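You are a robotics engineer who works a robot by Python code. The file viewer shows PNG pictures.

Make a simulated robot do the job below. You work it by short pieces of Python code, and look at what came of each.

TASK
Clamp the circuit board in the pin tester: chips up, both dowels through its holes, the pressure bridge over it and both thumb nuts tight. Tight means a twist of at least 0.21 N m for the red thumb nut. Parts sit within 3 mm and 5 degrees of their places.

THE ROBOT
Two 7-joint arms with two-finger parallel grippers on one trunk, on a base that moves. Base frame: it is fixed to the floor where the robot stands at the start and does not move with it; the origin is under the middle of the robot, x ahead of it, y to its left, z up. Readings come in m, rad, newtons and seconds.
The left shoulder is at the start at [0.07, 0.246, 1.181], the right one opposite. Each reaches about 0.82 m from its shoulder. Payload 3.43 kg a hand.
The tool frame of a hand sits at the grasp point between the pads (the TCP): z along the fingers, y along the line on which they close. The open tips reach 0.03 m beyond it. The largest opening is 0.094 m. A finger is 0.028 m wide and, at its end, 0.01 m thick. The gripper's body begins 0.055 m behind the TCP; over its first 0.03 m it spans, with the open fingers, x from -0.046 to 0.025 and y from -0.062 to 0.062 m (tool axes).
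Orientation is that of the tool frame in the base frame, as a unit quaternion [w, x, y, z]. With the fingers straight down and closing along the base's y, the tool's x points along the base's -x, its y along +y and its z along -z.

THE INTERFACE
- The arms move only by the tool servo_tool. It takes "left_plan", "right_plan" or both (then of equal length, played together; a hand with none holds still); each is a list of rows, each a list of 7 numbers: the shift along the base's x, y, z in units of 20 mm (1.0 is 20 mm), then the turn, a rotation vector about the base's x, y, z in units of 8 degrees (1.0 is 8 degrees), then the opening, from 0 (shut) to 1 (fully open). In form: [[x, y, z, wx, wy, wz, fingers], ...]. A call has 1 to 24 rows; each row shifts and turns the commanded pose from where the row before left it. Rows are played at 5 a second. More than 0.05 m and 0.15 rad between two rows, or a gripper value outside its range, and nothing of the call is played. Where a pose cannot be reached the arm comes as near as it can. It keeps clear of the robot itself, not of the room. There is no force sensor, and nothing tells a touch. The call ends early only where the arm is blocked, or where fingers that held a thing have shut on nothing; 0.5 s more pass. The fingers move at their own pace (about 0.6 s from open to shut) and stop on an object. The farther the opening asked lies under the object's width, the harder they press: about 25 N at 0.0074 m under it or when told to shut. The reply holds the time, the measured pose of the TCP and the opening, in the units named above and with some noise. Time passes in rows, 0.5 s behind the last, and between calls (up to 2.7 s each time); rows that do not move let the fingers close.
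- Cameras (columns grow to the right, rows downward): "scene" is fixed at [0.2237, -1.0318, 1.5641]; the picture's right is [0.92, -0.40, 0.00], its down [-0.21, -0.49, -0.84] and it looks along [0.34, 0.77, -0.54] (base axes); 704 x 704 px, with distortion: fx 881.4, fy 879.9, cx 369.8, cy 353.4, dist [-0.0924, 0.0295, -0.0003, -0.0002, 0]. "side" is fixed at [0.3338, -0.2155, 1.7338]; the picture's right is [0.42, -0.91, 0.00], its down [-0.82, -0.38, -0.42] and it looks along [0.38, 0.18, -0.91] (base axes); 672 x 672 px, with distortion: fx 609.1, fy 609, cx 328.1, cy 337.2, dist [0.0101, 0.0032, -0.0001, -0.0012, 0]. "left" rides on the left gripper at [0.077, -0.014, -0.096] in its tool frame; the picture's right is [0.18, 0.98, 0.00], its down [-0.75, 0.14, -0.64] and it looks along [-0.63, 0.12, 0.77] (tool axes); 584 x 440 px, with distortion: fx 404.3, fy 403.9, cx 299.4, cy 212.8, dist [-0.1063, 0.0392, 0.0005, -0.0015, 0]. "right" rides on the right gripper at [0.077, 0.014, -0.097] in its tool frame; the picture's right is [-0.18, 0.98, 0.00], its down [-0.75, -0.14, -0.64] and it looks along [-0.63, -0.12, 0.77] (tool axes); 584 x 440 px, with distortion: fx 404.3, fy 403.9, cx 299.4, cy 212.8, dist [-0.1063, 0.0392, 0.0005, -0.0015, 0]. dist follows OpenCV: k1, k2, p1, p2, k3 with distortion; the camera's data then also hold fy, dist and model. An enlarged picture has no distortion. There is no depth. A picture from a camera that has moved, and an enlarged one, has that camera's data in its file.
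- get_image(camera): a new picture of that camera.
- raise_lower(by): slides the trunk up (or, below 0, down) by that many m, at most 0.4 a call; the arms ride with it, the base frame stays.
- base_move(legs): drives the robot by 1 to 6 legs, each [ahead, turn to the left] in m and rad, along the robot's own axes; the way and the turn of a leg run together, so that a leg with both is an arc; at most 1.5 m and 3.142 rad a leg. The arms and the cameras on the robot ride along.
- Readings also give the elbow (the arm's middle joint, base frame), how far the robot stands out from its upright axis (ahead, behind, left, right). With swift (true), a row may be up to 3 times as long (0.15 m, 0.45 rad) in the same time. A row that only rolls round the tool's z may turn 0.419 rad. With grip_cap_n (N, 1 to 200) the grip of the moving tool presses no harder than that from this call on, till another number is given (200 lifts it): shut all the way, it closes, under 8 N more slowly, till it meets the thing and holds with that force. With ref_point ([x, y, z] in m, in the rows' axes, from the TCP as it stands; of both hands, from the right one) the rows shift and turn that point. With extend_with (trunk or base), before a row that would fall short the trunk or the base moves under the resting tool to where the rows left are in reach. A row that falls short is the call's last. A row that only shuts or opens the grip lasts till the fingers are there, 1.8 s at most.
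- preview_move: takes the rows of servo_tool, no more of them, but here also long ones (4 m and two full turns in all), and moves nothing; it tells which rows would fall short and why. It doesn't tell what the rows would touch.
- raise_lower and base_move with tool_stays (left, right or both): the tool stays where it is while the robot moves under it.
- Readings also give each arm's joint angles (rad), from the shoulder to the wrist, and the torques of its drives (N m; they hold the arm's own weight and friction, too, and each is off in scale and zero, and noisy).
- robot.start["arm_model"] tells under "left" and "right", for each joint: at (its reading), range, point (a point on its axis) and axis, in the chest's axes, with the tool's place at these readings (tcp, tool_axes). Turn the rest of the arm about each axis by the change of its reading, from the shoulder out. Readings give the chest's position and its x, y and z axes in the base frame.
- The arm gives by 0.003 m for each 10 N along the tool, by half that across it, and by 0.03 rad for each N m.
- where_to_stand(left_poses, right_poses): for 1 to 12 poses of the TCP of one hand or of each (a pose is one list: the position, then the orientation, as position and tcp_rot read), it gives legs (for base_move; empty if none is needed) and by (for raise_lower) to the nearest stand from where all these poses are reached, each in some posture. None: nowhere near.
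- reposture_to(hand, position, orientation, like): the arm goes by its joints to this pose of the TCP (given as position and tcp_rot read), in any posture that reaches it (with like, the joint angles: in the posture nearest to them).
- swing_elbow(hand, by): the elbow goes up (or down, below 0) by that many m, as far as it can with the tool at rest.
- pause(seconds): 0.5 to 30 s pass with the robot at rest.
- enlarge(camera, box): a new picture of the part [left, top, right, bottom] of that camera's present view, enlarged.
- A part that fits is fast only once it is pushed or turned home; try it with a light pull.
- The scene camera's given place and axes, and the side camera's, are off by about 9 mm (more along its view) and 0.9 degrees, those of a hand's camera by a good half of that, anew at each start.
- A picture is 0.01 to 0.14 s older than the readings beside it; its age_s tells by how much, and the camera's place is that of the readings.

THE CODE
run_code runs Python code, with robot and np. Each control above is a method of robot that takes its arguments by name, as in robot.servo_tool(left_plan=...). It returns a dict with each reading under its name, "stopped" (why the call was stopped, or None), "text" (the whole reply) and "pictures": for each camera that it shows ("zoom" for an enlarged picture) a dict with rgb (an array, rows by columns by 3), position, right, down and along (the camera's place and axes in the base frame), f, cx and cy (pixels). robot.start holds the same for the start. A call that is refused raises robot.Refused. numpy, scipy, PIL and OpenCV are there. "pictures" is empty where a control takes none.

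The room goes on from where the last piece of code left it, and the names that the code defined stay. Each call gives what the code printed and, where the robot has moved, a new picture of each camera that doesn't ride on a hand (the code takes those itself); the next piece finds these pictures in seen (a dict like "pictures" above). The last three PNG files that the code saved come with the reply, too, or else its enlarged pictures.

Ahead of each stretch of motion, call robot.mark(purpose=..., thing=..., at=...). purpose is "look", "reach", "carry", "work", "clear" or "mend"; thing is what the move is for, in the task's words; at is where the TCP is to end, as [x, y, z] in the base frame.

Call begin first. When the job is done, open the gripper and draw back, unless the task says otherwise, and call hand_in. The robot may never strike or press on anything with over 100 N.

Request:
begin()

```text
The code runs in /workdir/runs/start0.
time: 0.0
left_position: [0.5456, 0.1278, 1.0939]
left_tcp_rot: [0.0, 0.0, 1.0, 0.0]
left_opening: 0.0943
left_joint angles: [2.566, -0.026, 0.311, 1.484, 0.199, -1.3, 0.714]
left_joint torques: [15.14, 2.85, 1.4, -7.08, 0.11, -0.02, 0.34]
left_elbow: [0.2521, 0.2315, 1.4077]
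right_position: [0.3712, -0.2045, 1.1058]
right_tcp_rot: [0.001, -0.001, 1.0, 0.001]
right_opening: 0.094
right_joint angles: [2.941, 0.714, 0.489, 2.248, -0.386, -1.412, 1.232]
right_joint torques: [8.21, -3.6, 5.17, -5.42, 0.01, 0.06, 0.02]
right_elbow: [0.1433, -0.4241, 1.4018]
trunk travel left (down, up): [-0.761, 0.079]
robot x, y, heading: [-0.0025, -0.0008, -0.004]
stands out: [0.606, 0.272, 0.309, 0.501]
chest position: [0.0003, 0.0001, 1.1819]
chest axes: [[1.0, 0.0, -0.0001], [0.0, 1.0, 0.0001], [0.0001, -0.0001, 1.0]]
at 0 s; pictures: scene, side
```

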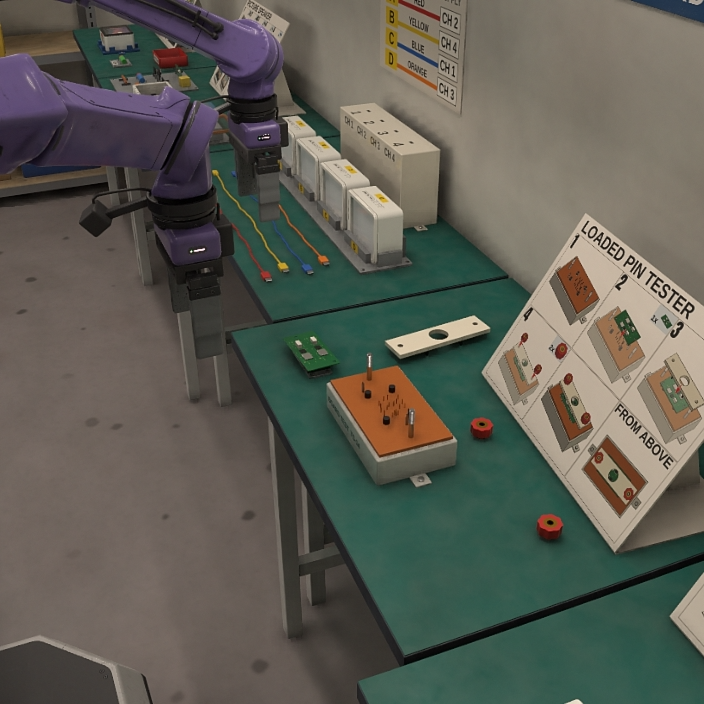

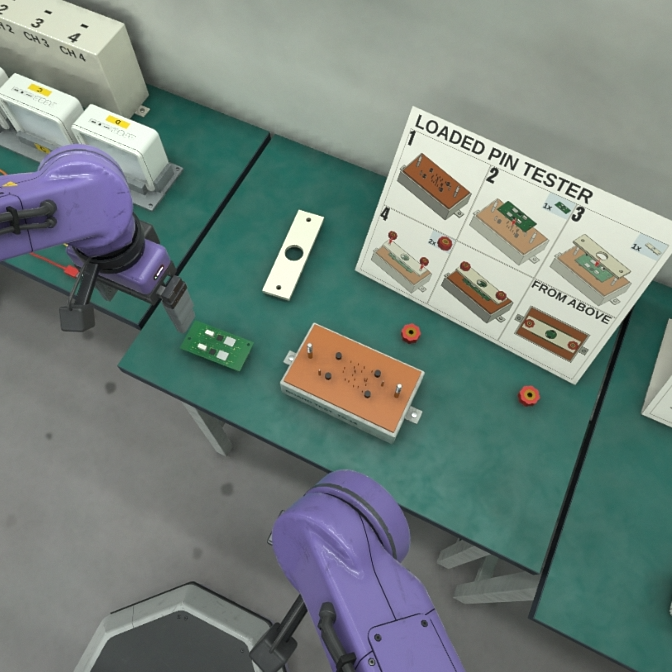

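```python
from PIL import Image
import cv2, json
def save(p, name):
    Image.fromarray(np.asarray(p['rgb']).astype(np.uint8)).save(name)
print(robot.start.keys())
Z={}
for nm,cam,box in [('s_sheet','side',[350,100,672,390]),('s_test','side',[272,305,432,455]),('s_board','side',[165,295,275,405])]:
    r=robot.enlarge(camera=cam,box=box)
    p=r['pictures']['zoom']; Z[nm]=p
    print({k:v for k,v in p.items() if k!='rgb'}, p['rgb'].shape)
    save(p,nm+'.png')
print(robot.start['arm_model'])
print({k:v for k,v in robot.start['pictures']['side'].items() if k!='rgb'})
```

```text
dict_keys(['stopped', 'text', 'time', 'left_position', 'left_tcp_rot', 'left_opening', 'left_joint angles', 'left_joint torques', 'left_elbow', 'right_position', 'right_tcp_rot', 'right_opening', 'right_joint angles', 'right_joint torques', 'right_elbow', 'trunk travel left (down, up)', 'robot x, y, heading', 'stands out', 'chest position', 'chest axes', 'pictures', 'arm_model'])
{'position': array([ 0.3338, -0.2155,  1.7338]), 'right': array([ 0.42  , -0.9075,  0.    ]), 'down': array([-0.824 , -0.3813, -0.4191]), 'along': array([ 0.3804,  0.176 , -0.9079]), 'f': 1273.3, 'cx': -45.9, 'cy': 528.2, 'age_s': 0.027} (672, 672, 3)
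{'position': array([ 0.3338, -0.2155,  1.7338]), 'right': array([ 0.42  , -0.9075,  0.    ]), 'down': array([-0.824 , -0.3813, -0.4191]), 'along': array([ 0.3804,  0.176 , -0.9079]), 'f': 2558.3, 'cx': 235.3, 'cy': 156.1, 'age_s': 0.027} (672, 672, 3)
{'position': array([ 0.3338, -0.2155,  1.7338]), 'right': array([ 0.42  , -0.9075,  0.    ]), 'down': array([-0.824 , -0.3813, -0.4191]), 'along': array([ 0.3804,  0.176 , -0.9079]), 'f': 3722.3, 'cx': 995.5, 'cy': 257.7, 'age_s': 0.027} (672, 672, 3)
{'left': {'at': [2.56494, -0.02566, 0.31049, 1.48301, 0.19932, -1.30044, 0.71384], 'range': [[-1.15192, 2.96706], [-0.40143, 2.56563], [-2.56563, 2.56563], [0.03491, 2.51327], [-2.86234, 2.86234], [-2.86234, 2.86234], [-3.00197, 3.00197]], 'point': [[0.0698, 0.1772, 0.0001], [0.0698, 0.2464, 0.0001], [0.1172, 0.2441, 0.0729], [0.2512, 0.2299, 0.2271], [0.355, 0.1971, 0.2051], [0.5457, 0.1274, 0.1027], [0.5457, 0.1274, 0.0477]], 'axis': [[0.0, -1.0, 0.0001], [-0.8384, 0.0, 0.5451], [-0.5449, 0.0256, -0.8381], [0.2695, 0.9519, -0.1461], [-0.8387, 0.3065, 0.4502], [-0.567, -0.6544, 0.5002], [-0.0002, 0.0002, 1.0]], 'slides': [False, False, False, False, False, False, False], 'tcp': [0.5458, 0.1274, -0.0873], 'tool_axes': [[-1.0, 0.0, -0.0002], [0.0, 1.0, -0.0002], [0.0002, -0.0002, -1.0]]}, 'right': {'at': [2.9414, 0.71314, 0.48782, 2.24868, -0.38572, -1.41162, 1.23185], 'range': [[-1.15192, 2.96706], [-0.40143, 2.56563], [-2.56563, 2.56563], [0.03491, 2.51327], [-2.86234, 2.86234], [-2.86234, 2.86234], [-3.00197, 3.00197]], 'point': [[0.0698, -0.177, 0.0001], [0.0698, -0.2462, 0.0001], [0.0829, -0.303, 0.0645], [0.1409, -0.4251, 0.2184], [0.2287, -0.3601, 0.1985], [0.3715, -0.204, 0.115], [0.3715, -0.204, 0.06]], 'axis': [[0.0, -1.0, 0.0001], [0.98, 0.0, -0.1988], [0.1503, -0.6542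, 0.7412], [-0.3445, 0.6681, 0.6595], [0.6275, 0.6864, -0.3675], [0.8178, -0.2863, -0.4993], [0.0014, 0.0009, -1.0]], 'slides': [False, False, False, False, False, False, False], 'tcp': [0.3717, -0.2039, -0.075], 'tool_axes': [[-1.0, -0.0014, -0.0014], [-0.0015, 1.0, 0.0009], [0.0014, 0.0009, -1.0]]}}
{'position': array([ 0.3338, -0.2155,  1.7338]), 'right': array([ 0.42  , -0.9075,  0.    ]), 'down': array([-0.824 , -0.3813, -0.4191]), 'along': array([ 0.3804,  0.176 , -0.9079]), 'f': 609.1, 'cx': 328.1, 'cy': 337.2, 'fy': 609.0, 'dist': array([ 0.0101,  0.0032, -0.0001, -0.0012,  0.    ]), 'model': 'radial', 'age_s': 0.027}
at 0 s; pictures: s_sheet.png, s_test.png, s_board.png
```

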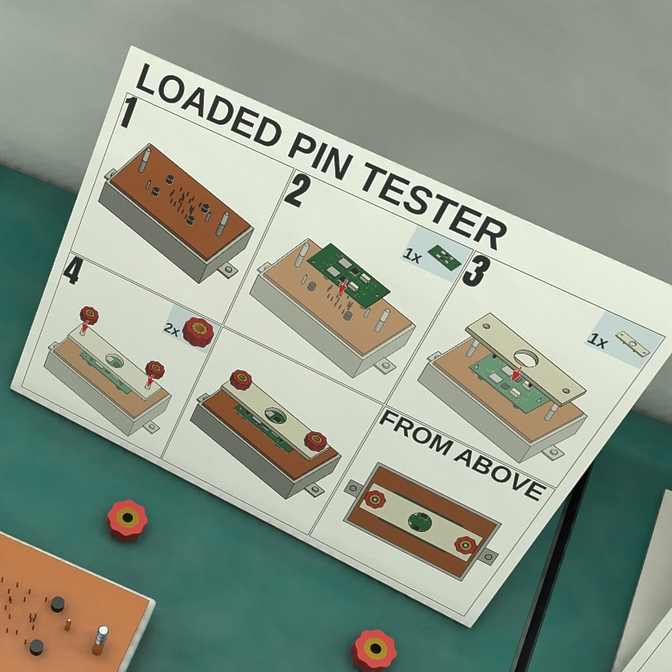

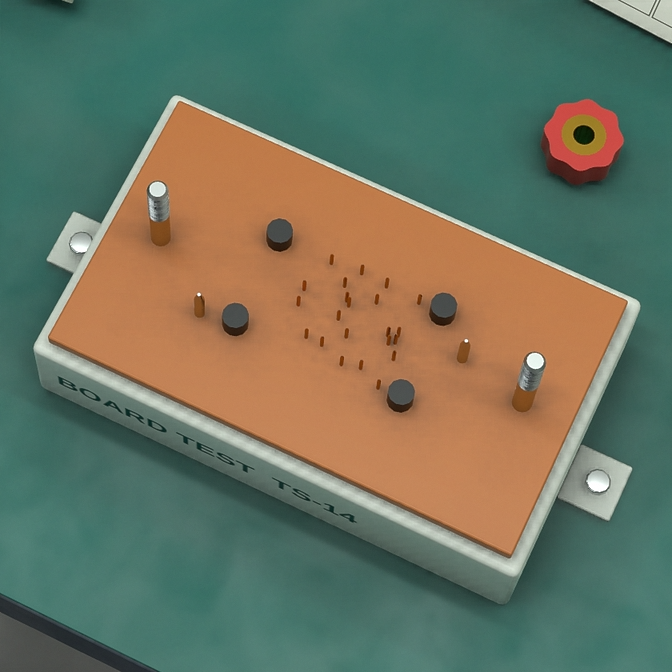

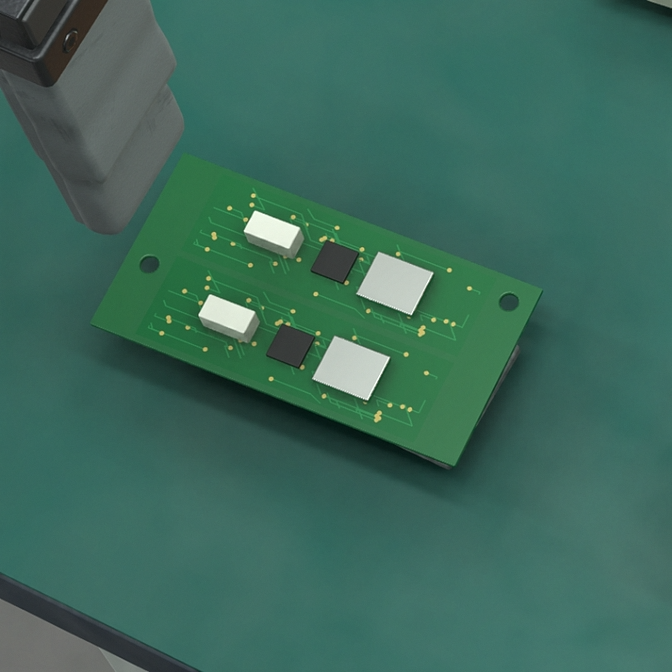

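```python
def zoom(nm,cam,box,sv=True):
    r=robot.enlarge(camera=cam,box=box)
    p=r['pictures']['zoom']; Z[nm]=p
    if sv: save(p,nm+'.png')
    return p
zoom('c_test','scene',[318,345,468,495]); zoom('c_board','scene',[265,305,365,405]); zoom('c_bridge','scene',[378,280,498,400])
```

```text
at 0 s; pictures: c_test.png, c_board.png, c_bridge.png
```

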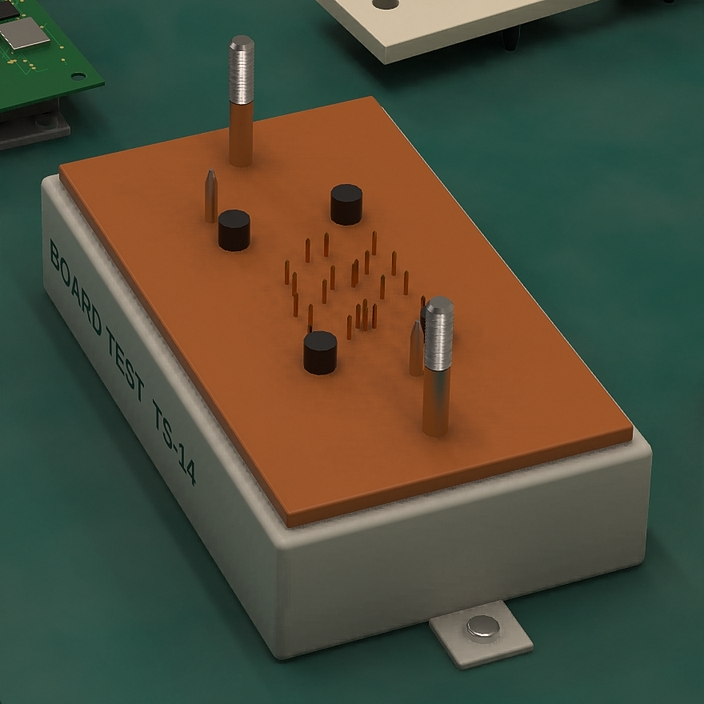

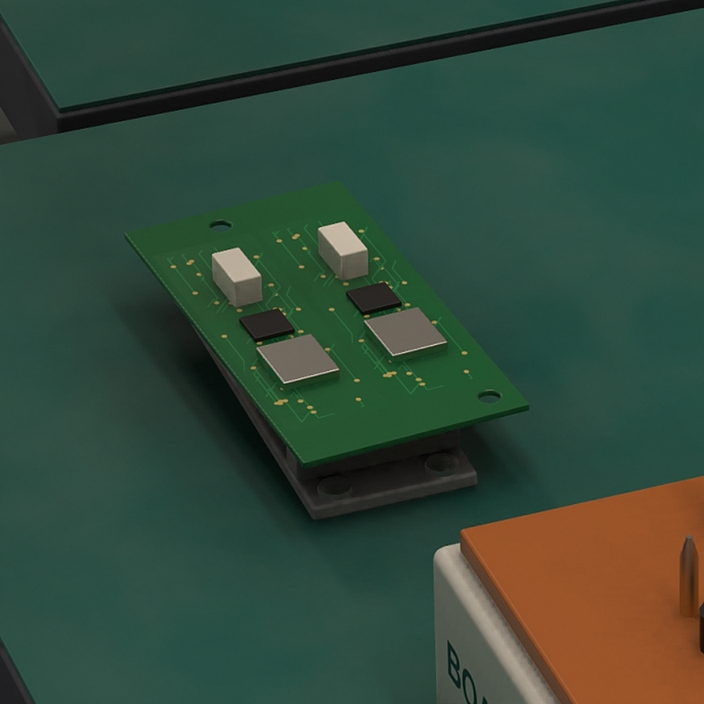

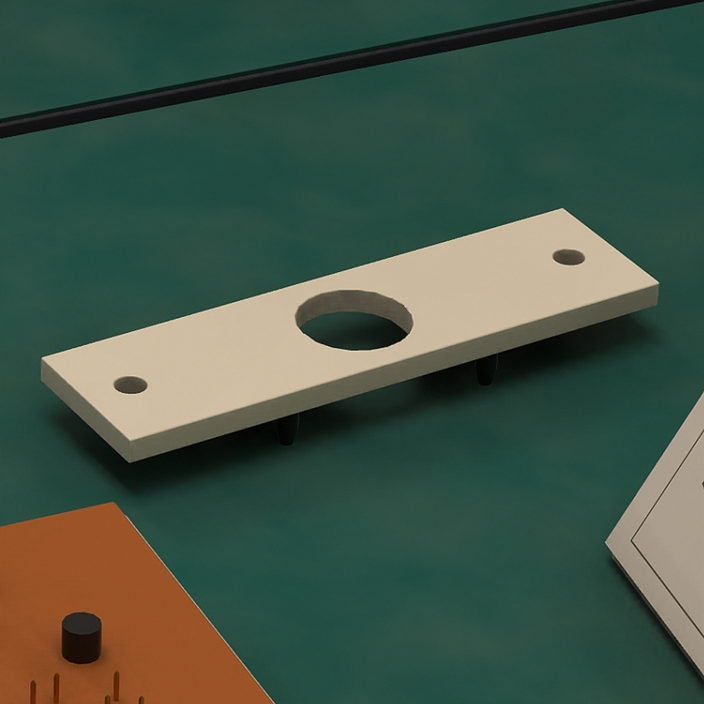

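```python
zoom('s_sheet2','side',[460,175,570,285]); zoom('s_sheet3','side',[540,215,650,325]); zoom('s_bridge','side',[238,200,348,310])
```

```text
at 0 s; pictures: s_sheet2.png, s_sheet3.png, s_bridge.png
```

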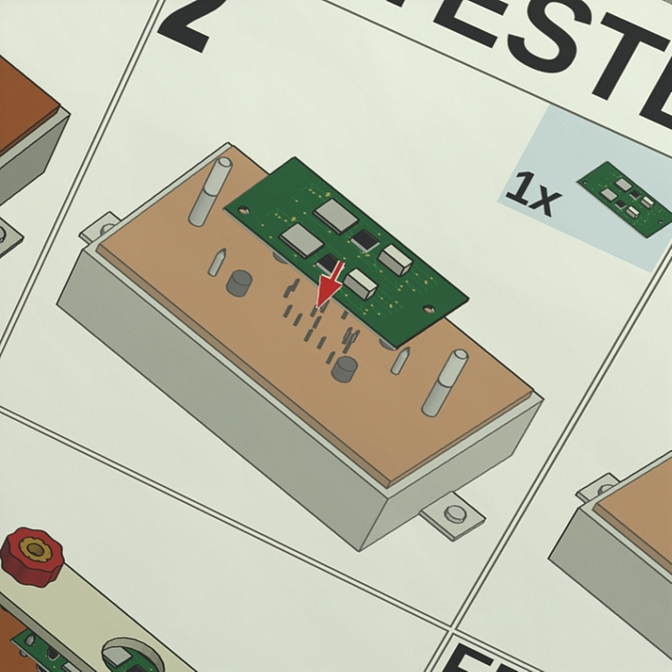

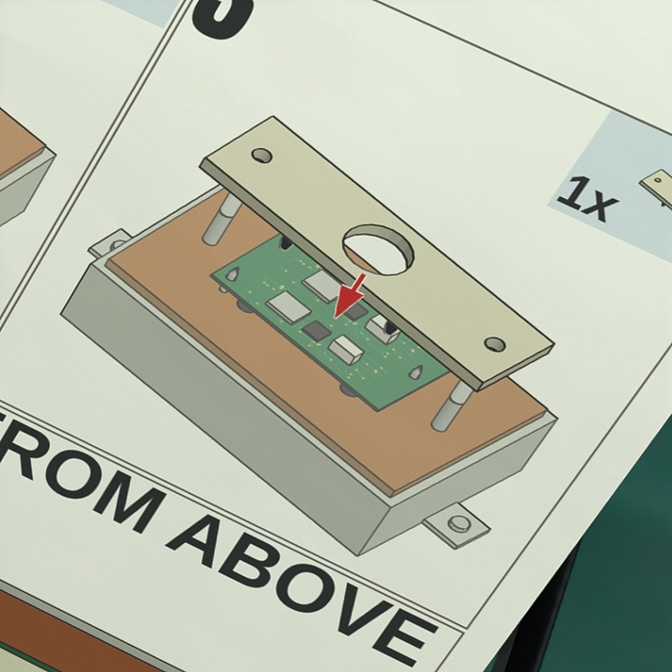

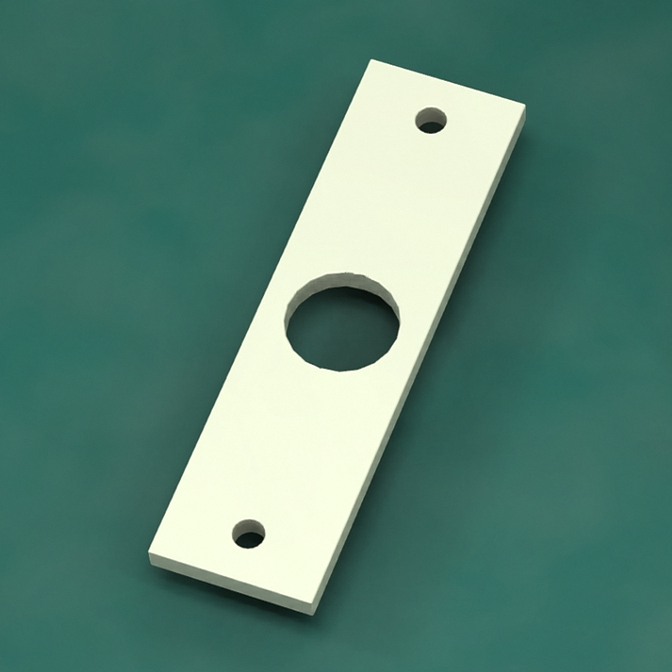

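```python
def img(nm,cam,sv=True):
    r=robot.get_image(camera=cam)
    p=r['pictures'][cam]; p['state']={k:v for k,v in r.items() if k not in('pictures','text')}; Z[nm]=p
    if sv: save(p,nm+'.png')
    return p
def zoom(nm,cam,box,sv=True):
    r=robot.enlarge(camera=cam,box=[int(round(b)) for b in box])
    p=r['pictures']['zoom']; p['state']={k:v for k,v in r.items() if k not in('pictures','text')}; p['cam']=cam; Z[nm]=p
    if sv: save(p,nm+'.png')
    return p
for c in ['left','right']:
    p=img(c+'0',c)
    print({k:v for k,v in p.items() if k!='rgb'})
zoom('c_nuts','scene',[450,405,590,545]);
```

```text
{'position': array([0.4695, 0.1127, 1.1898]), 'right': array([-1.833e-01,  9.831e-01,  3.000e-04]), 'down': array([0.7535, 0.1402, 0.6424]), 'along': array([ 0.6314,  0.1179, -0.7664]), 'f': 404.3, 'cx': 299.4, 'cy': 212.8, 'fy': 403.9, 'dist': array([-0.1063,  0.0392,  0.0005, -0.0015,  0.    ]), 'model': 'radial', 'age_s': 0.022, 'state': {'stopped': None, 'taken': ''}}
{'position': array([ 0.2945, -0.1909,  1.2017]), 'right': array([0.1829, 0.9832, 0.0016]), 'down': array([ 0.7527, -0.141 ,  0.643 ]), 'along': array([ 0.6324, -0.1165, -0.7658]), 'f': 404.3, 'cx': 299.4, 'cy': 212.8, 'fy': 403.9, 'dist': array([-0.1063,  0.0392,  0.0005, -0.0015,  0.    ]), 'model': 'radial', 'age_s': 0.044, 'state': {'stopped': None, 'taken': ''}}
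at 0 s; pictures: left0.png, right0.png, c_nuts.png
```

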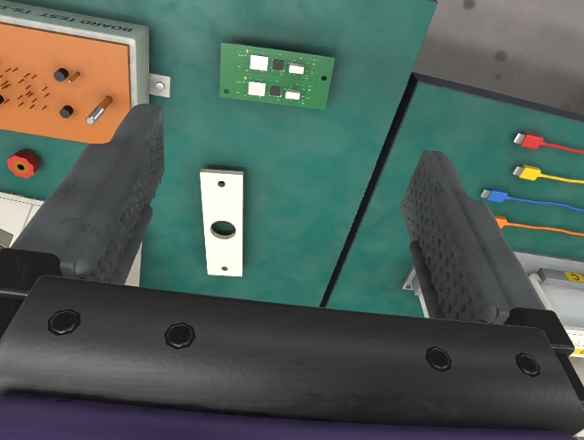

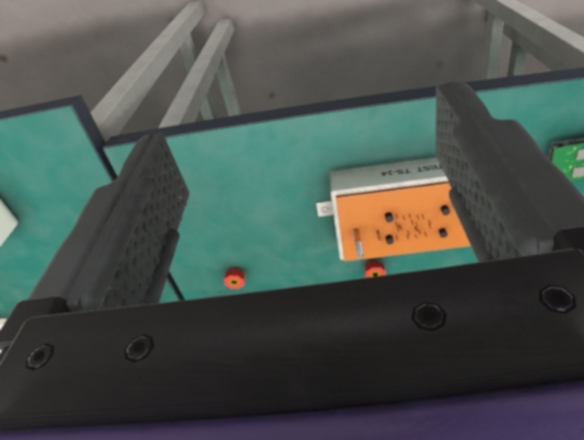

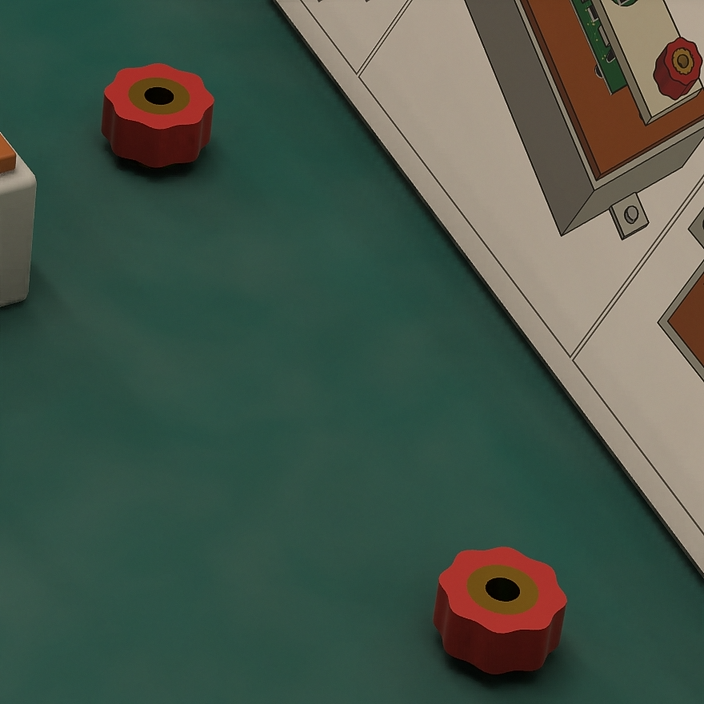

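```python
from scipy.spatial.transform import Rotation as Rot
from scipy.optimize import least_squares
np.set_printoptions(precision=4,suppress=True,linewidth=160)
for k in Z:
    if 'cam' not in Z[k]:
        Z[k]['cam']={'s':'side','c':'scene','l':'left','r':'right'}[k[0]]
def ray0(p,uv):
    if 'dist' in p:
        K=np.array([[p['f'],0,p['cx']],[0,p['fy'],p['cy']],[0,0,1]])
        x,y=cv2.undistortPoints(np.array([[uv]],float),K,np.array(p['dist']))[0,0]
    else:
        x=(uv[0]-p['cx'])/p['f']; y=(uv[1]-p['cy'])/p['f']
    d=x*p['right']+y*p['down']+p['along']
    return np.array(p['position']),d/np.linalg.norm(d)
def tri(rays):
    A=np.zeros((3,3));b=np.zeros(3)
    for o,d in rays:
        M=np.eye(3)-np.outer(d,d);A+=M;b+=M@o
    X=np.linalg.solve(A,b)
    return X,[float(np.linalg.norm(np.cross(X-o,d))) for o,d in rays]
OBS={
'studL':[('s_test',(157.5,188.5)),('c_test',(241.5,40))],
'studR':[('s_test',(535,359.5)),('c_test',(440,302))],
'dowL':[('s_test',(199,294)),('c_test',(211,171))],
'dowR':[('s_test',(466,340.5)),('c_test',(417.5,321))],
'pFL':[('s_test',(49,339)),('c_test',(59,165))],
'pBL':[('s_test',(181,102)),('c_test',(373.5,96))],
'pBR':[('s_test',(628,301)),('c_test',(633,427))],
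'pFR':[('s_test',(512,553)),('c_test',(288,515))],
'holeA':[('s_board',(149,263.5)),('c_board',(220,225))],
'holeB':[('s_board',(509,301.5)),('c_board',(489,396.5))],
'bFL':[('s_board',(91,323)),('c_board',(124,234))],
'bBL':[('s_board',(184,152)),('c_board',(338,181))],
'bBR':[('s_board',(543,289)),('c_board',(529,406))],
'bFR':[('s_board',(455,464)),('c_board',(303,463))],
'brN':[('s_bridge',(248.5,533.5)),('c_bridge',(130,384.5))],
'brF':[('s_bridge',(431,120)),('c_bridge',(569,257))],
'brNL':[('s_bridge',(148.5,552)),('c_bridge',(41,358))],
'brNR':[('s_bridge',(313,603)),('c_bridge',(131,441))],
'brFL':[('s_bridge',(372,59)),('c_bridge',(563,208))],
'brFR':[('s_bridge',(526,104)),('c_bridge',(659,283))],
'nut1':[('s_test',(584,134)),('c_nuts',(158.5,95.5))],
'nut2':[('s_sheet',(375.5,649)),('c_nuts',(502.5,589))],
}
P0={}
for k,v in OBS.items():
    X,e=tri([ray0(Z[n],uv) for n,uv in v]);P0[k]=X;print(k,X,np.round(e,4))
d=lambda a,b:np.linalg.norm(P0[a]-P0[b])
for a,b in [('studL','studR'),('brN','brF'),('dowL','dowR'),('holeA','holeB'),('bFL','bBL'),('bFL','bFR'),('brNL','brNR'),('brNL','brFL')]: print(a,b,d(a,b))
zoom('l0_board','left',[205,22,350,131]);zoom('l0_test','left',[0,10,186,150]);zoom('l0_bridge','left',[140,160,306,285]);
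```

```text
studL [ 0.6676 -0.027   0.8697] [0.004 0.004]
studR [ 0.6635 -0.1786  0.8699] [0.0042 0.0042]
dowL [ 0.6456 -0.0537  0.8423] [0.0042 0.0042]
dowR [ 0.6701 -0.1515  0.843 ] [0.0042 0.0042]
pFL [ 0.6122 -0.0067  0.8241] [0.0037 0.0037]
pBL [ 0.723  -0.0092  0.8236] [0.0042 0.0042]
pBR [ 0.7179 -0.1999  0.8233] [0.0047 0.0047]
pFR [ 0.608  -0.1973  0.8236] [0.0045 0.0045]
holeA [0.6232 0.1798 0.7938] [0.0039 0.0039]
holeB [0.6547 0.0836 0.7938] [0.0042 0.0042]
bFL [0.6008 0.1852 0.7936] [0.0039 0.0039]
bBL [0.657  0.1885 0.7935] [0.0043 0.0043]
bBR [0.662  0.077  0.7932] [0.0043 0.0043]
bFR [0.6058 0.0742 0.794 ] [0.0042 0.0042]
brN [0.7742 0.0873 0.7927] [0.0048 0.0048]
brF [0.9261 0.102  0.7919] [0.0057 0.0057]
brNL [0.757  0.1108 0.7924] [0.0047 0.0047]
brNR [0.7618 0.0603 0.7925] [0.0048 0.0048]
brFL [0.9388 0.1283 0.7919] [0.0057 0.0057]
brFR [0.9431 0.0782 0.7921] [0.006 0.006]
nut1 [ 0.7909 -0.1567  0.7926] [0.0054 0.0054]
nut2 [ 0.7663 -0.3734  0.7932] [0.0051 0.0051]
studL studR 0.15173303630569443
brN brF 0.15253192072776875
dowL dowR 0.10081227609055832
holeA holeB 0.10115671834693364
bFL bBL 0.05628552931890212
bFL bFR 0.11112642274991526
brNL brNR 0.05069195146406343
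brNL brFL 0.1826850977584319
at 0 s; pictures: l0_board.png, l0_test.png, l0_bridge.png
```

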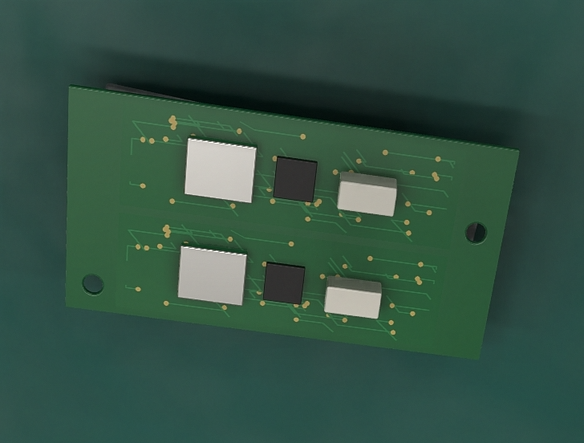

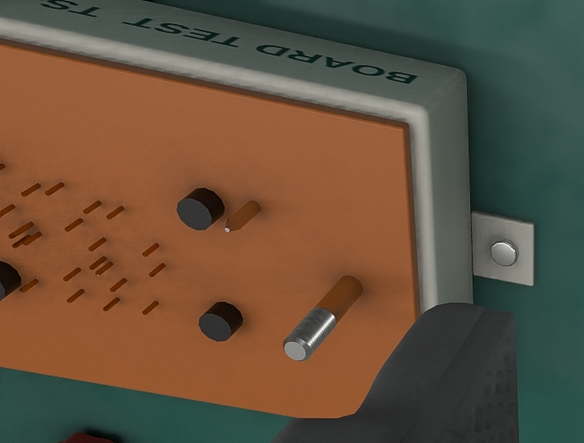

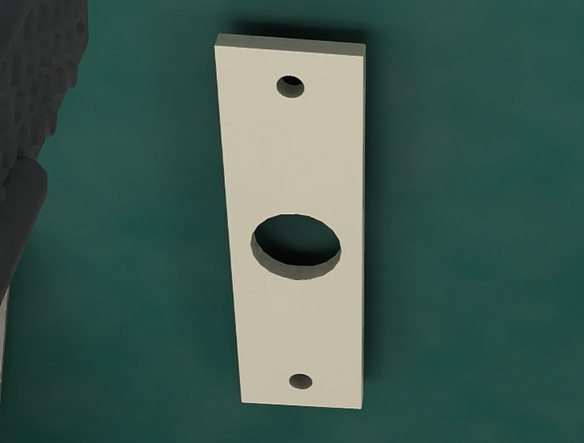

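```python
for i in range(4):
    r=robot.get_image(camera='left');p=r['pictures']['left'];print(p['position'],p['right'],p['along'])
print(r['text'])
zoom('r0_test','right',[300,150,480,286]);zoom('c_lhand','scene',[190,105,320,235]);zoom('c_rhand','scene',[125,225,275,375]);
```

```text
[0.4695 0.1127 1.1898] [-0.1833  0.9831  0.0003] [ 0.6314  0.1179 -0.7664]
[0.4695 0.1127 1.1898] [-0.1833  0.9831  0.0003] [ 0.6314  0.1179 -0.7664]
[0.4695 0.1127 1.1898] [-0.1833  0.9831  0.0003] [ 0.6314  0.1179 -0.7664]
[0.4695 0.1127 1.1898] [-0.1833  0.9831  0.0003] [ 0.6314  0.1179 -0.7664]
taken
at 0 s; pictures: r0_test.png, c_lhand.png, c_rhand.png
```

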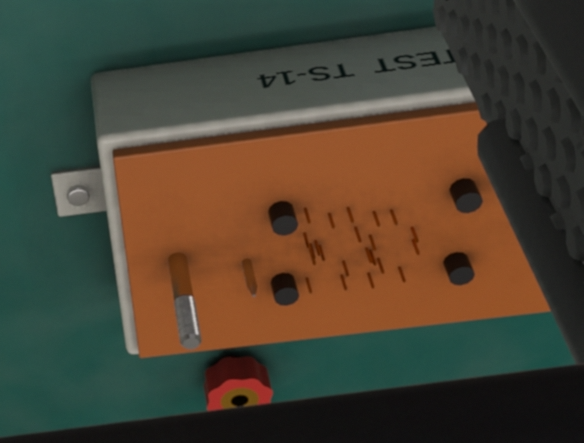

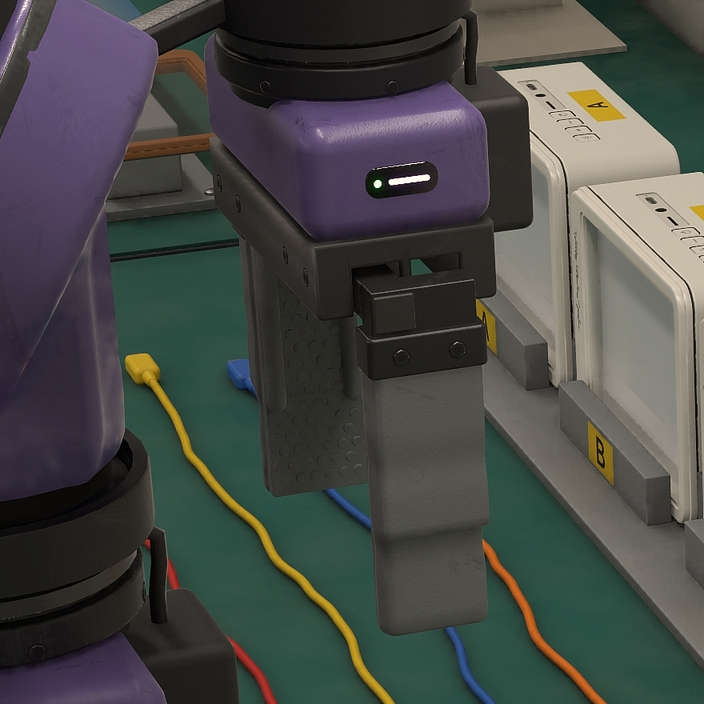

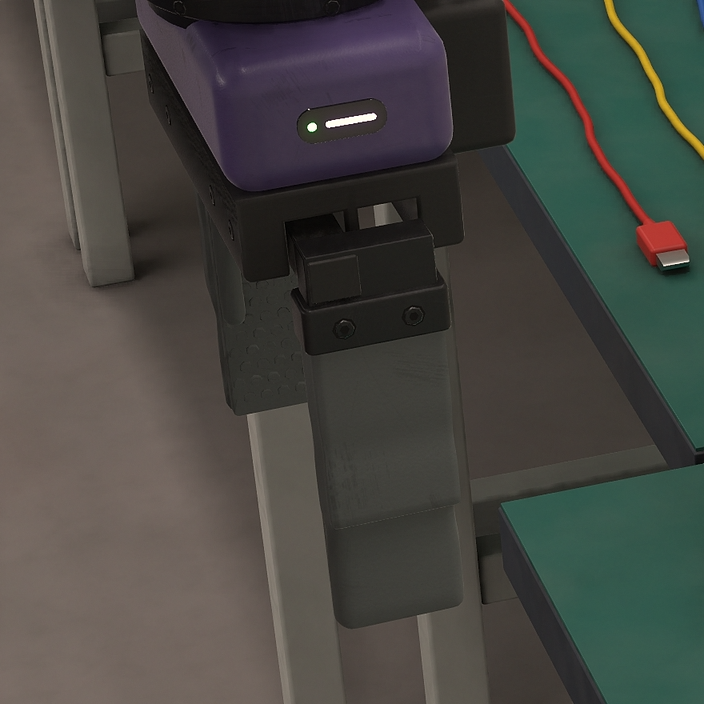

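```python
def add(n,**kw):
    for k,uv in kw.items():
        OBS.setdefault(k,[]); OBS[k]=[o for o in OBS[k] if o[0]!=n]+[(n,uv)]
add('l0_board',holeA=(476,232.5),holeB=(93,284),bFL=(519,151),bBL=(479,359.5),bBR=(65.5,306),bFR=(69,87))
add('l0_test',studL=(295,350.5),dowL=(227,229.5),pFL=(408,126),rFL=(195.5,211.5),rBL=(216,324),scL=(503,253))
add('l0_bridge',brN=(290.5,86.5),brF=(300.5,381.5),brNR=(215,45),brNL=(364,56),brFR=(241.5,402),brFL=(361,408.5))
add('r0_test',studR=(191,341),dowR=(254,294),pFR=(113,157),pBR=(139,358),nut1=(239.5,400),rFR=(284,223),rBR=(286,294),rFL=(467.5,200),rBL=(460,273),scR=(78,196))
add('s_test',rFL=(235,315),rBL=(279,231),rBR=(443,305),rFR=(400.5,391.5),scL=(81,242),scR=(598,481))
add('c_test',rFL=(234,218),rBL=(346.5,192),rFR=(320,340),scR=(483,624))
add('right0',nut2=(234.5,282)); add('left0',nut1=(19.5,166))
def q2R(q): return Rot.from_quat([q[1],q[2],q[3],q[0]]).as_matrix()
def camR(p):
    M=np.stack([p['right'],p['down'],p['along']],1);U,_,V=np.linalg.svd(M);return U@V
# nominal mounts
MOUNT={}
for h in ['left','right']:
    p=Z[h+'0'];R=q2R(robot.start[h+'_tcp_rot']);t=np.array(robot.start[h+'_position'])
    print(h,R.T@(p['position']-t));print(R.T@camR(p))
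    print(robot.start[h+'_tcp_rot'],robot.start[h+'_position'])
def nxy(p,uv):
    if 'dist' in p:
        K=np.array([[p['f'],0,p['cx']],[0,p['fy'],p['cy']],[0,0,1]])
        return cv2.undistortPoints(np.array([[uv]],float),K,np.array(p['dist']))[0,0]
    return np.array([(uv[0]-p['cx'])/p['f'],(uv[1]-p['cy'])/p['f']])
CAMS=['scene','side','left','right']
KNOWN=[] # (pic, uv, world xyz, sigma m)
for h,n,a,b in [('left','c_lhand',(434,629),(272,497)),('right','c_rhand',(400,618),(230,416))]:
    R=q2R(robot.start[h+'_tcp_rot']);t=np.array(robot.start[h+'_position'])
    KNOWN.append((n,a,t+R@np.array([0,-0.055,0.03]),0.0015));KNOWN.append((n,b,t+R@np.array([0.0135,0.047,0.03]),0.0015))
LEVEL=[['pFL','pBL','pBR','pFR'],['studL','studR'],['dowL','dowR'],['holeA','holeB','bFL','bBL','bBR','bFR'],['brN','brF','brNL','brNR','brFL','brFR'],['nut1','nut2'],['rFL','rBL','rFR','rBR'],['scL','scR']]
DEL={c:np.zeros(6) for c in CAMS};PD={}
def pkey(p): return (p['cam'],)+tuple(np.round(p['position'],4))+tuple(np.round(p['along'],4))
def campose(p,DEL_=None,PD_=None):
    DEL_=DEL if DEL_ is None else DEL_; PD_=PD if PD_ is None else PD_
    d=DEL_[p['cam']]+PD_.get(pkey(p),0)
    if '_R' not in p: p['_R']=camR(p)
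    R=p['_R']
    return np.array(p['position'])+R@d[:3],R@Rot.from_rotvec(d[3:]).as_matrix()
def ray(p,uv):
    if isinstance(p,str):p=Z[p]
    o,R=campose(p);d=R@np.r_[nxy(p,uv),1];return o,d/np.linalg.norm(d)
def proj(p,X):
    if isinstance(p,str):p=Z[p]
    o,R=campose(p);c=R.T@(np.array(X)-o)
    if 'dist' in p:
        K=np.array([[p['f'],0,p['cx']],[0,p['fy'],p['cy']],[0,0,1]])
        return cv2.projectPoints(c[None],np.zeros(3),np.zeros(3),K,np.array(p['dist']))[0][0,0]
    return np.array([p['f']*c[0]/c[2]+p['cx'],p['f']*c[1]/c[2]+p['cy']])
def onz(p,uv,z):
    o,d=ray(p,uv);return o+d*(z-o[2])/d[2]
P={}
def BA(verbose=True):
    global DEL,PD,P
    names=[k for k in OBS if len(OBS[k])>=2]
    pics=sorted({n for k in names for n,_ in OBS[k]}|{k[0] for k in KNOWN})
    keys=sorted({pkey(Z[n]) for n in pics if Z[n]['cam'] in('left','right')})
    X0=np.array([tri([ray(n,uv) for n,uv in OBS[k]])[0] for k in names])
    ob=[(i,n,nxy(Z[n],uv)) for i,k in enumerate(names) for n,uv in OBS[k]]
    def unpack(x):
        D={c:x[6*i:6*i+6] for i,c in enumerate(CAMS)};o=24
        Q={k:x[o+6*i:o+6*i+6] for i,k in enumerate(keys)};o+=6*len(keys)
        return D,Q,x[o:].reshape(-1,3)
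    def res(x):
        D,Q,X=unpack(x);cp={n:campose(Z[n],D,Q) for n in pics};r=[]
        for i,n,m in ob:
            o,R=cp[n];c=R.T@(X[i]-o);r+=list((c[:2]/c[2]-m)*Z[n]['f']/1.0)
        for n,uv,W,s in KNOWN:
            o,R=cp[n];c=R.T@(W-o);r+=list((c[:2]/c[2]-nxy(Z[n],uv))*c[2]/s)
        for c in CAMS:
            s=1 if c in('scene','side') else 0.55
            r+=list(D[c][:3]/(np.array([0.005,0.005,0.009])*s))+list(D[c][3:]/(0.009*s))
        for k in keys: r+=list(Q[k][:3]/0.0004)+list(Q[k][3:]/0.001)
        for L in LEVEL:
            z=np.array([X[names.index(k),2] for k in L if k in names])
            if len(z)>1:r+=list((z-z.mean())/0.0001)
        return np.array(r)
    x0=np.r_[np.concatenate([DEL[c] for c in CAMS]),np.zeros(6*len(keys)),X0.ravel()]
    s=least_squares(res,x0,x_scale=0.001)
    DEL,PD,X=unpack(s.x);P.update(zip(names,X))
    C=np.linalg.inv(s.jac.T@s.jac);sd=unpack(np.sqrt(np.diag(C)))
    if verbose:
        for c in CAMS:print(c,DEL[c],sd[0][c])
        for i,k in enumerate(names):print(k,X[i],sd[2][i])
    rr=s.fun[:2*len(ob)].reshape(-1,2)
    print('rms',np.sqrt((rr**2).mean()),'big',[(names[o[0]],o[1],np.round(e,1)) for o,e in zip(ob,rr) if np.linalg.norm(e)>2])
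    print('known',np.round(s.fun[2*len(ob):2*len(ob)+2*len(KNOWN)],1))
BA()
```

```text
left [ 0.0761 -0.0151 -0.0959]
[[ 0.1832 -0.7535 -0.6314]
 [ 0.9831  0.1402  0.1179]
 [-0.0003 -0.6424  0.7664]]
[0.0, 0.0, 1.0, 0.0] [0.5456, 0.1278, 1.0939]
right [ 0.0765  0.0139 -0.096 ]
[[-0.1849 -0.7537 -0.6306]
 [ 0.9828 -0.1413 -0.1192]
 [ 0.0008 -0.6418  0.7669]]
[0.001, -0.001, 1.0, 0.001] [0.3712, -0.2045, 1.1058]
scene [-0.008  -0.0039 -0.0066 -0.0024  0.0011 -0.005 ] [0.0026 0.0017 0.0054 0.0014 0.0021 0.0019]
side [-0.0023  0.0037 -0.0014 -0.0119  0.0001 -0.0006] [0.0026 0.0023 0.0032 0.0027 0.0027 0.0024]
left [ 0.0024 -0.0007 -0.0056  0.0043  0.0072  0.0001] [0.0022 0.0013 0.0016 0.0024 0.0034 0.0026]
right [ 0.0001  0.0055  0.0006 -0.0015  0.0006  0.0051] [0.002  0.0015 0.0018 0.0029 0.0033 0.0028]
studL [ 0.6535 -0.034   0.8765] [0.0017 0.0022 0.0019]
studR [ 0.6499 -0.1838  0.8765] [0.0017 0.002  0.0019]
dowL [ 0.6317 -0.0607  0.8497] [0.0016 0.0022 0.0021]
dowR [ 0.6565 -0.1569  0.8497] [0.0018 0.0021 0.0021]
pFL [ 0.5988 -0.0126  0.8301] [0.0015 0.0023 0.0021]
pBL [ 0.7084 -0.0163  0.8301] [0.002  0.0023 0.0021]
pBR [ 0.704  -0.2051  0.8301] [0.002  0.0021 0.0021]
pFR [ 0.5949 -0.2023  0.8301] [0.0015 0.002  0.0021]
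holeA [0.6085 0.1696 0.8013] [0.0016 0.0029 0.0023]
holeB [0.64   0.0748 0.8013] [0.0017 0.0025 0.0023]
bFL [0.5864 0.1751 0.8013] [0.0015 0.0029 0.0023]
bBL [0.6419 0.178  0.8013] [0.0017 0.0029 0.0023]
bBR [0.6472 0.0681 0.8012] [0.0017 0.0025 0.0023]
bFR [0.5917 0.0657 0.8013] [0.0015 0.0025 0.0023]
brN [0.7582 0.0782 0.8001] [0.0022 0.0027 0.0024]
brF [0.9076 0.0921 0.8001] [0.003  0.0029 0.0024]
brNL [0.741  0.1015 0.8001] [0.0022 0.0027 0.0024]
brNR [0.7459 0.0517 0.8001] [0.0022 0.0026 0.0023]
brFL [0.92   0.118  0.8001] [0.0031 0.003  0.0024]
brFR [0.9246 0.0687 0.8001] [0.0031 0.0028 0.0024]
nut1 [ 0.7754 -0.1629  0.8002] [0.0024 0.0022 0.0024]
nut2 [ 0.7524 -0.3774  0.8002] [0.0024 0.0023 0.0024]
rFL [ 0.6331 -0.0745  0.8398] [0.0016 0.0022 0.0021]
rBL [ 0.6709 -0.0754  0.8397] [0.0018 0.0022 0.0021]
scL [0.6537 0.0028 0.786 ] [0.0018 0.0024 0.0024]
rFR [ 0.6316 -0.1423  0.8397] [0.0016 0.0021 0.0021]
rBR [ 0.6693 -0.1432  0.8397] [0.0018 0.0021 0.0021]
scR [ 0.6486 -0.2209  0.786 ] [0.0018 0.0021 0.0024]
rms 0.5763209809180545 big [('pFL', 's_test', array([-2. , -1.9])), ('pFL', 'l0_test', array([-2.3,  0.9]))]
known [-0.1 -0.8  0.4 -0.3 -0.8 -0.3  0.1  0.4]
at 0 s; pictures: none, as the robot has not moved
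```

```python
for c in ['scene','side']:
    Z[c+'0']=dict(robot.start['pictures'][c]);Z[c+'0']['cam']=c
print('base corner',tri([ray('side0',(190,583)),ray('scene0',(41,636))]),tri([ray('side0',(111,611)),ray('scene0',(41,636))]),tri([ray('side0',(190,583)),ray('scene0',(140,672))]))
for uv in [(120,367),(538,572),(268,135),(356,270),(577,383)]: print('table',onz('side0',uv,0.78))
for uv in [(222,454),(458,600),(441,563)]: print('leg',onz('side0',uv,0.0))
print('leg scene',onz('scene0',(292,637),0))
print('sheet top',tri([ray('side0',(414,107)),ray('scene0',(585,213))]))
def yawq(deg):
    R=Rot.from_euler('z',deg,degrees=True)*Rot.from_quat([0,1,0,0]);q=R.as_quat();return [q[3],q[0],q[1],q[2]]
Lp=[[0.617,0.122,0.825]+yawq(-87),[0.617,0.122,0.825]+yawq(93),[0.652,-0.109,0.865]+yawq(88.6),[0.652,-0.109,0.865]+yawq(-91.4),[0.833,0.085,0.818]+yawq(5),[0.833,0.085,0.93]+yawq(5),[0.652,-0.109,0.95]+yawq(88.6)]
Rp=[[0.752,-0.377,0.815]+yawq(0),[0.775,-0.163,0.815]+yawq(0),[0.65,-0.184,0.88]+yawq(0),[0.6535,-0.034,0.88]+yawq(0)]
print(robot.where_to_stand(left_poses=Lp,right_poses=Rp))
zoom('c_nut1','scene',[462,408,502,448]);zoom('c_stud','scene',[385,395,437,447]);zoom('s_sheet4','side',[365,205,520,330]);
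```

```text
base corner (array([0.1805, 0.0531, 0.4114]), [0.07781511827169921, 0.07781511827169925]) (array([0.1028, 0.2324, 0.2136]), [0.019306458174397904, 0.01930645817439788]) (array([0.2457, 0.1038, 0.1848]), [0.0005068940394749292, 0.0005068940394748778])
table [0.5202 0.257  0.78  ]
table [ 0.5044 -0.4724  0.78  ]
table [1.0696 0.2606 0.78  ]
table [ 0.8579 -0.0259  0.78  ]
table [ 0.8144 -0.4456  0.78  ]
leg [0.5719 0.232  0.    ]
leg [ 0.4939 -0.5134  0.    ]
leg [ 0.5602 -0.4414  0.    ]
leg scene [0.5808 0.2191 0.    ]
sheet top (array([ 1.001 , -0.0445,  1.0463]), [0.0005303014717782782, 0.000530301471778349])
{'stopped': None, 'text': 'legs: [[0.0, -0.244], [0.3092, 0.0], [0.0, 0.244]]\nby: 0.0', 'legs': [[0.0, -0.244], [0.3092, 0.0], [0.0, 0.244]], 'by': 0.0, 'pictures': {}}
at 0 s; pictures: scene, side, c_nut1.png, c_stud.png, s_sheet4.png
```

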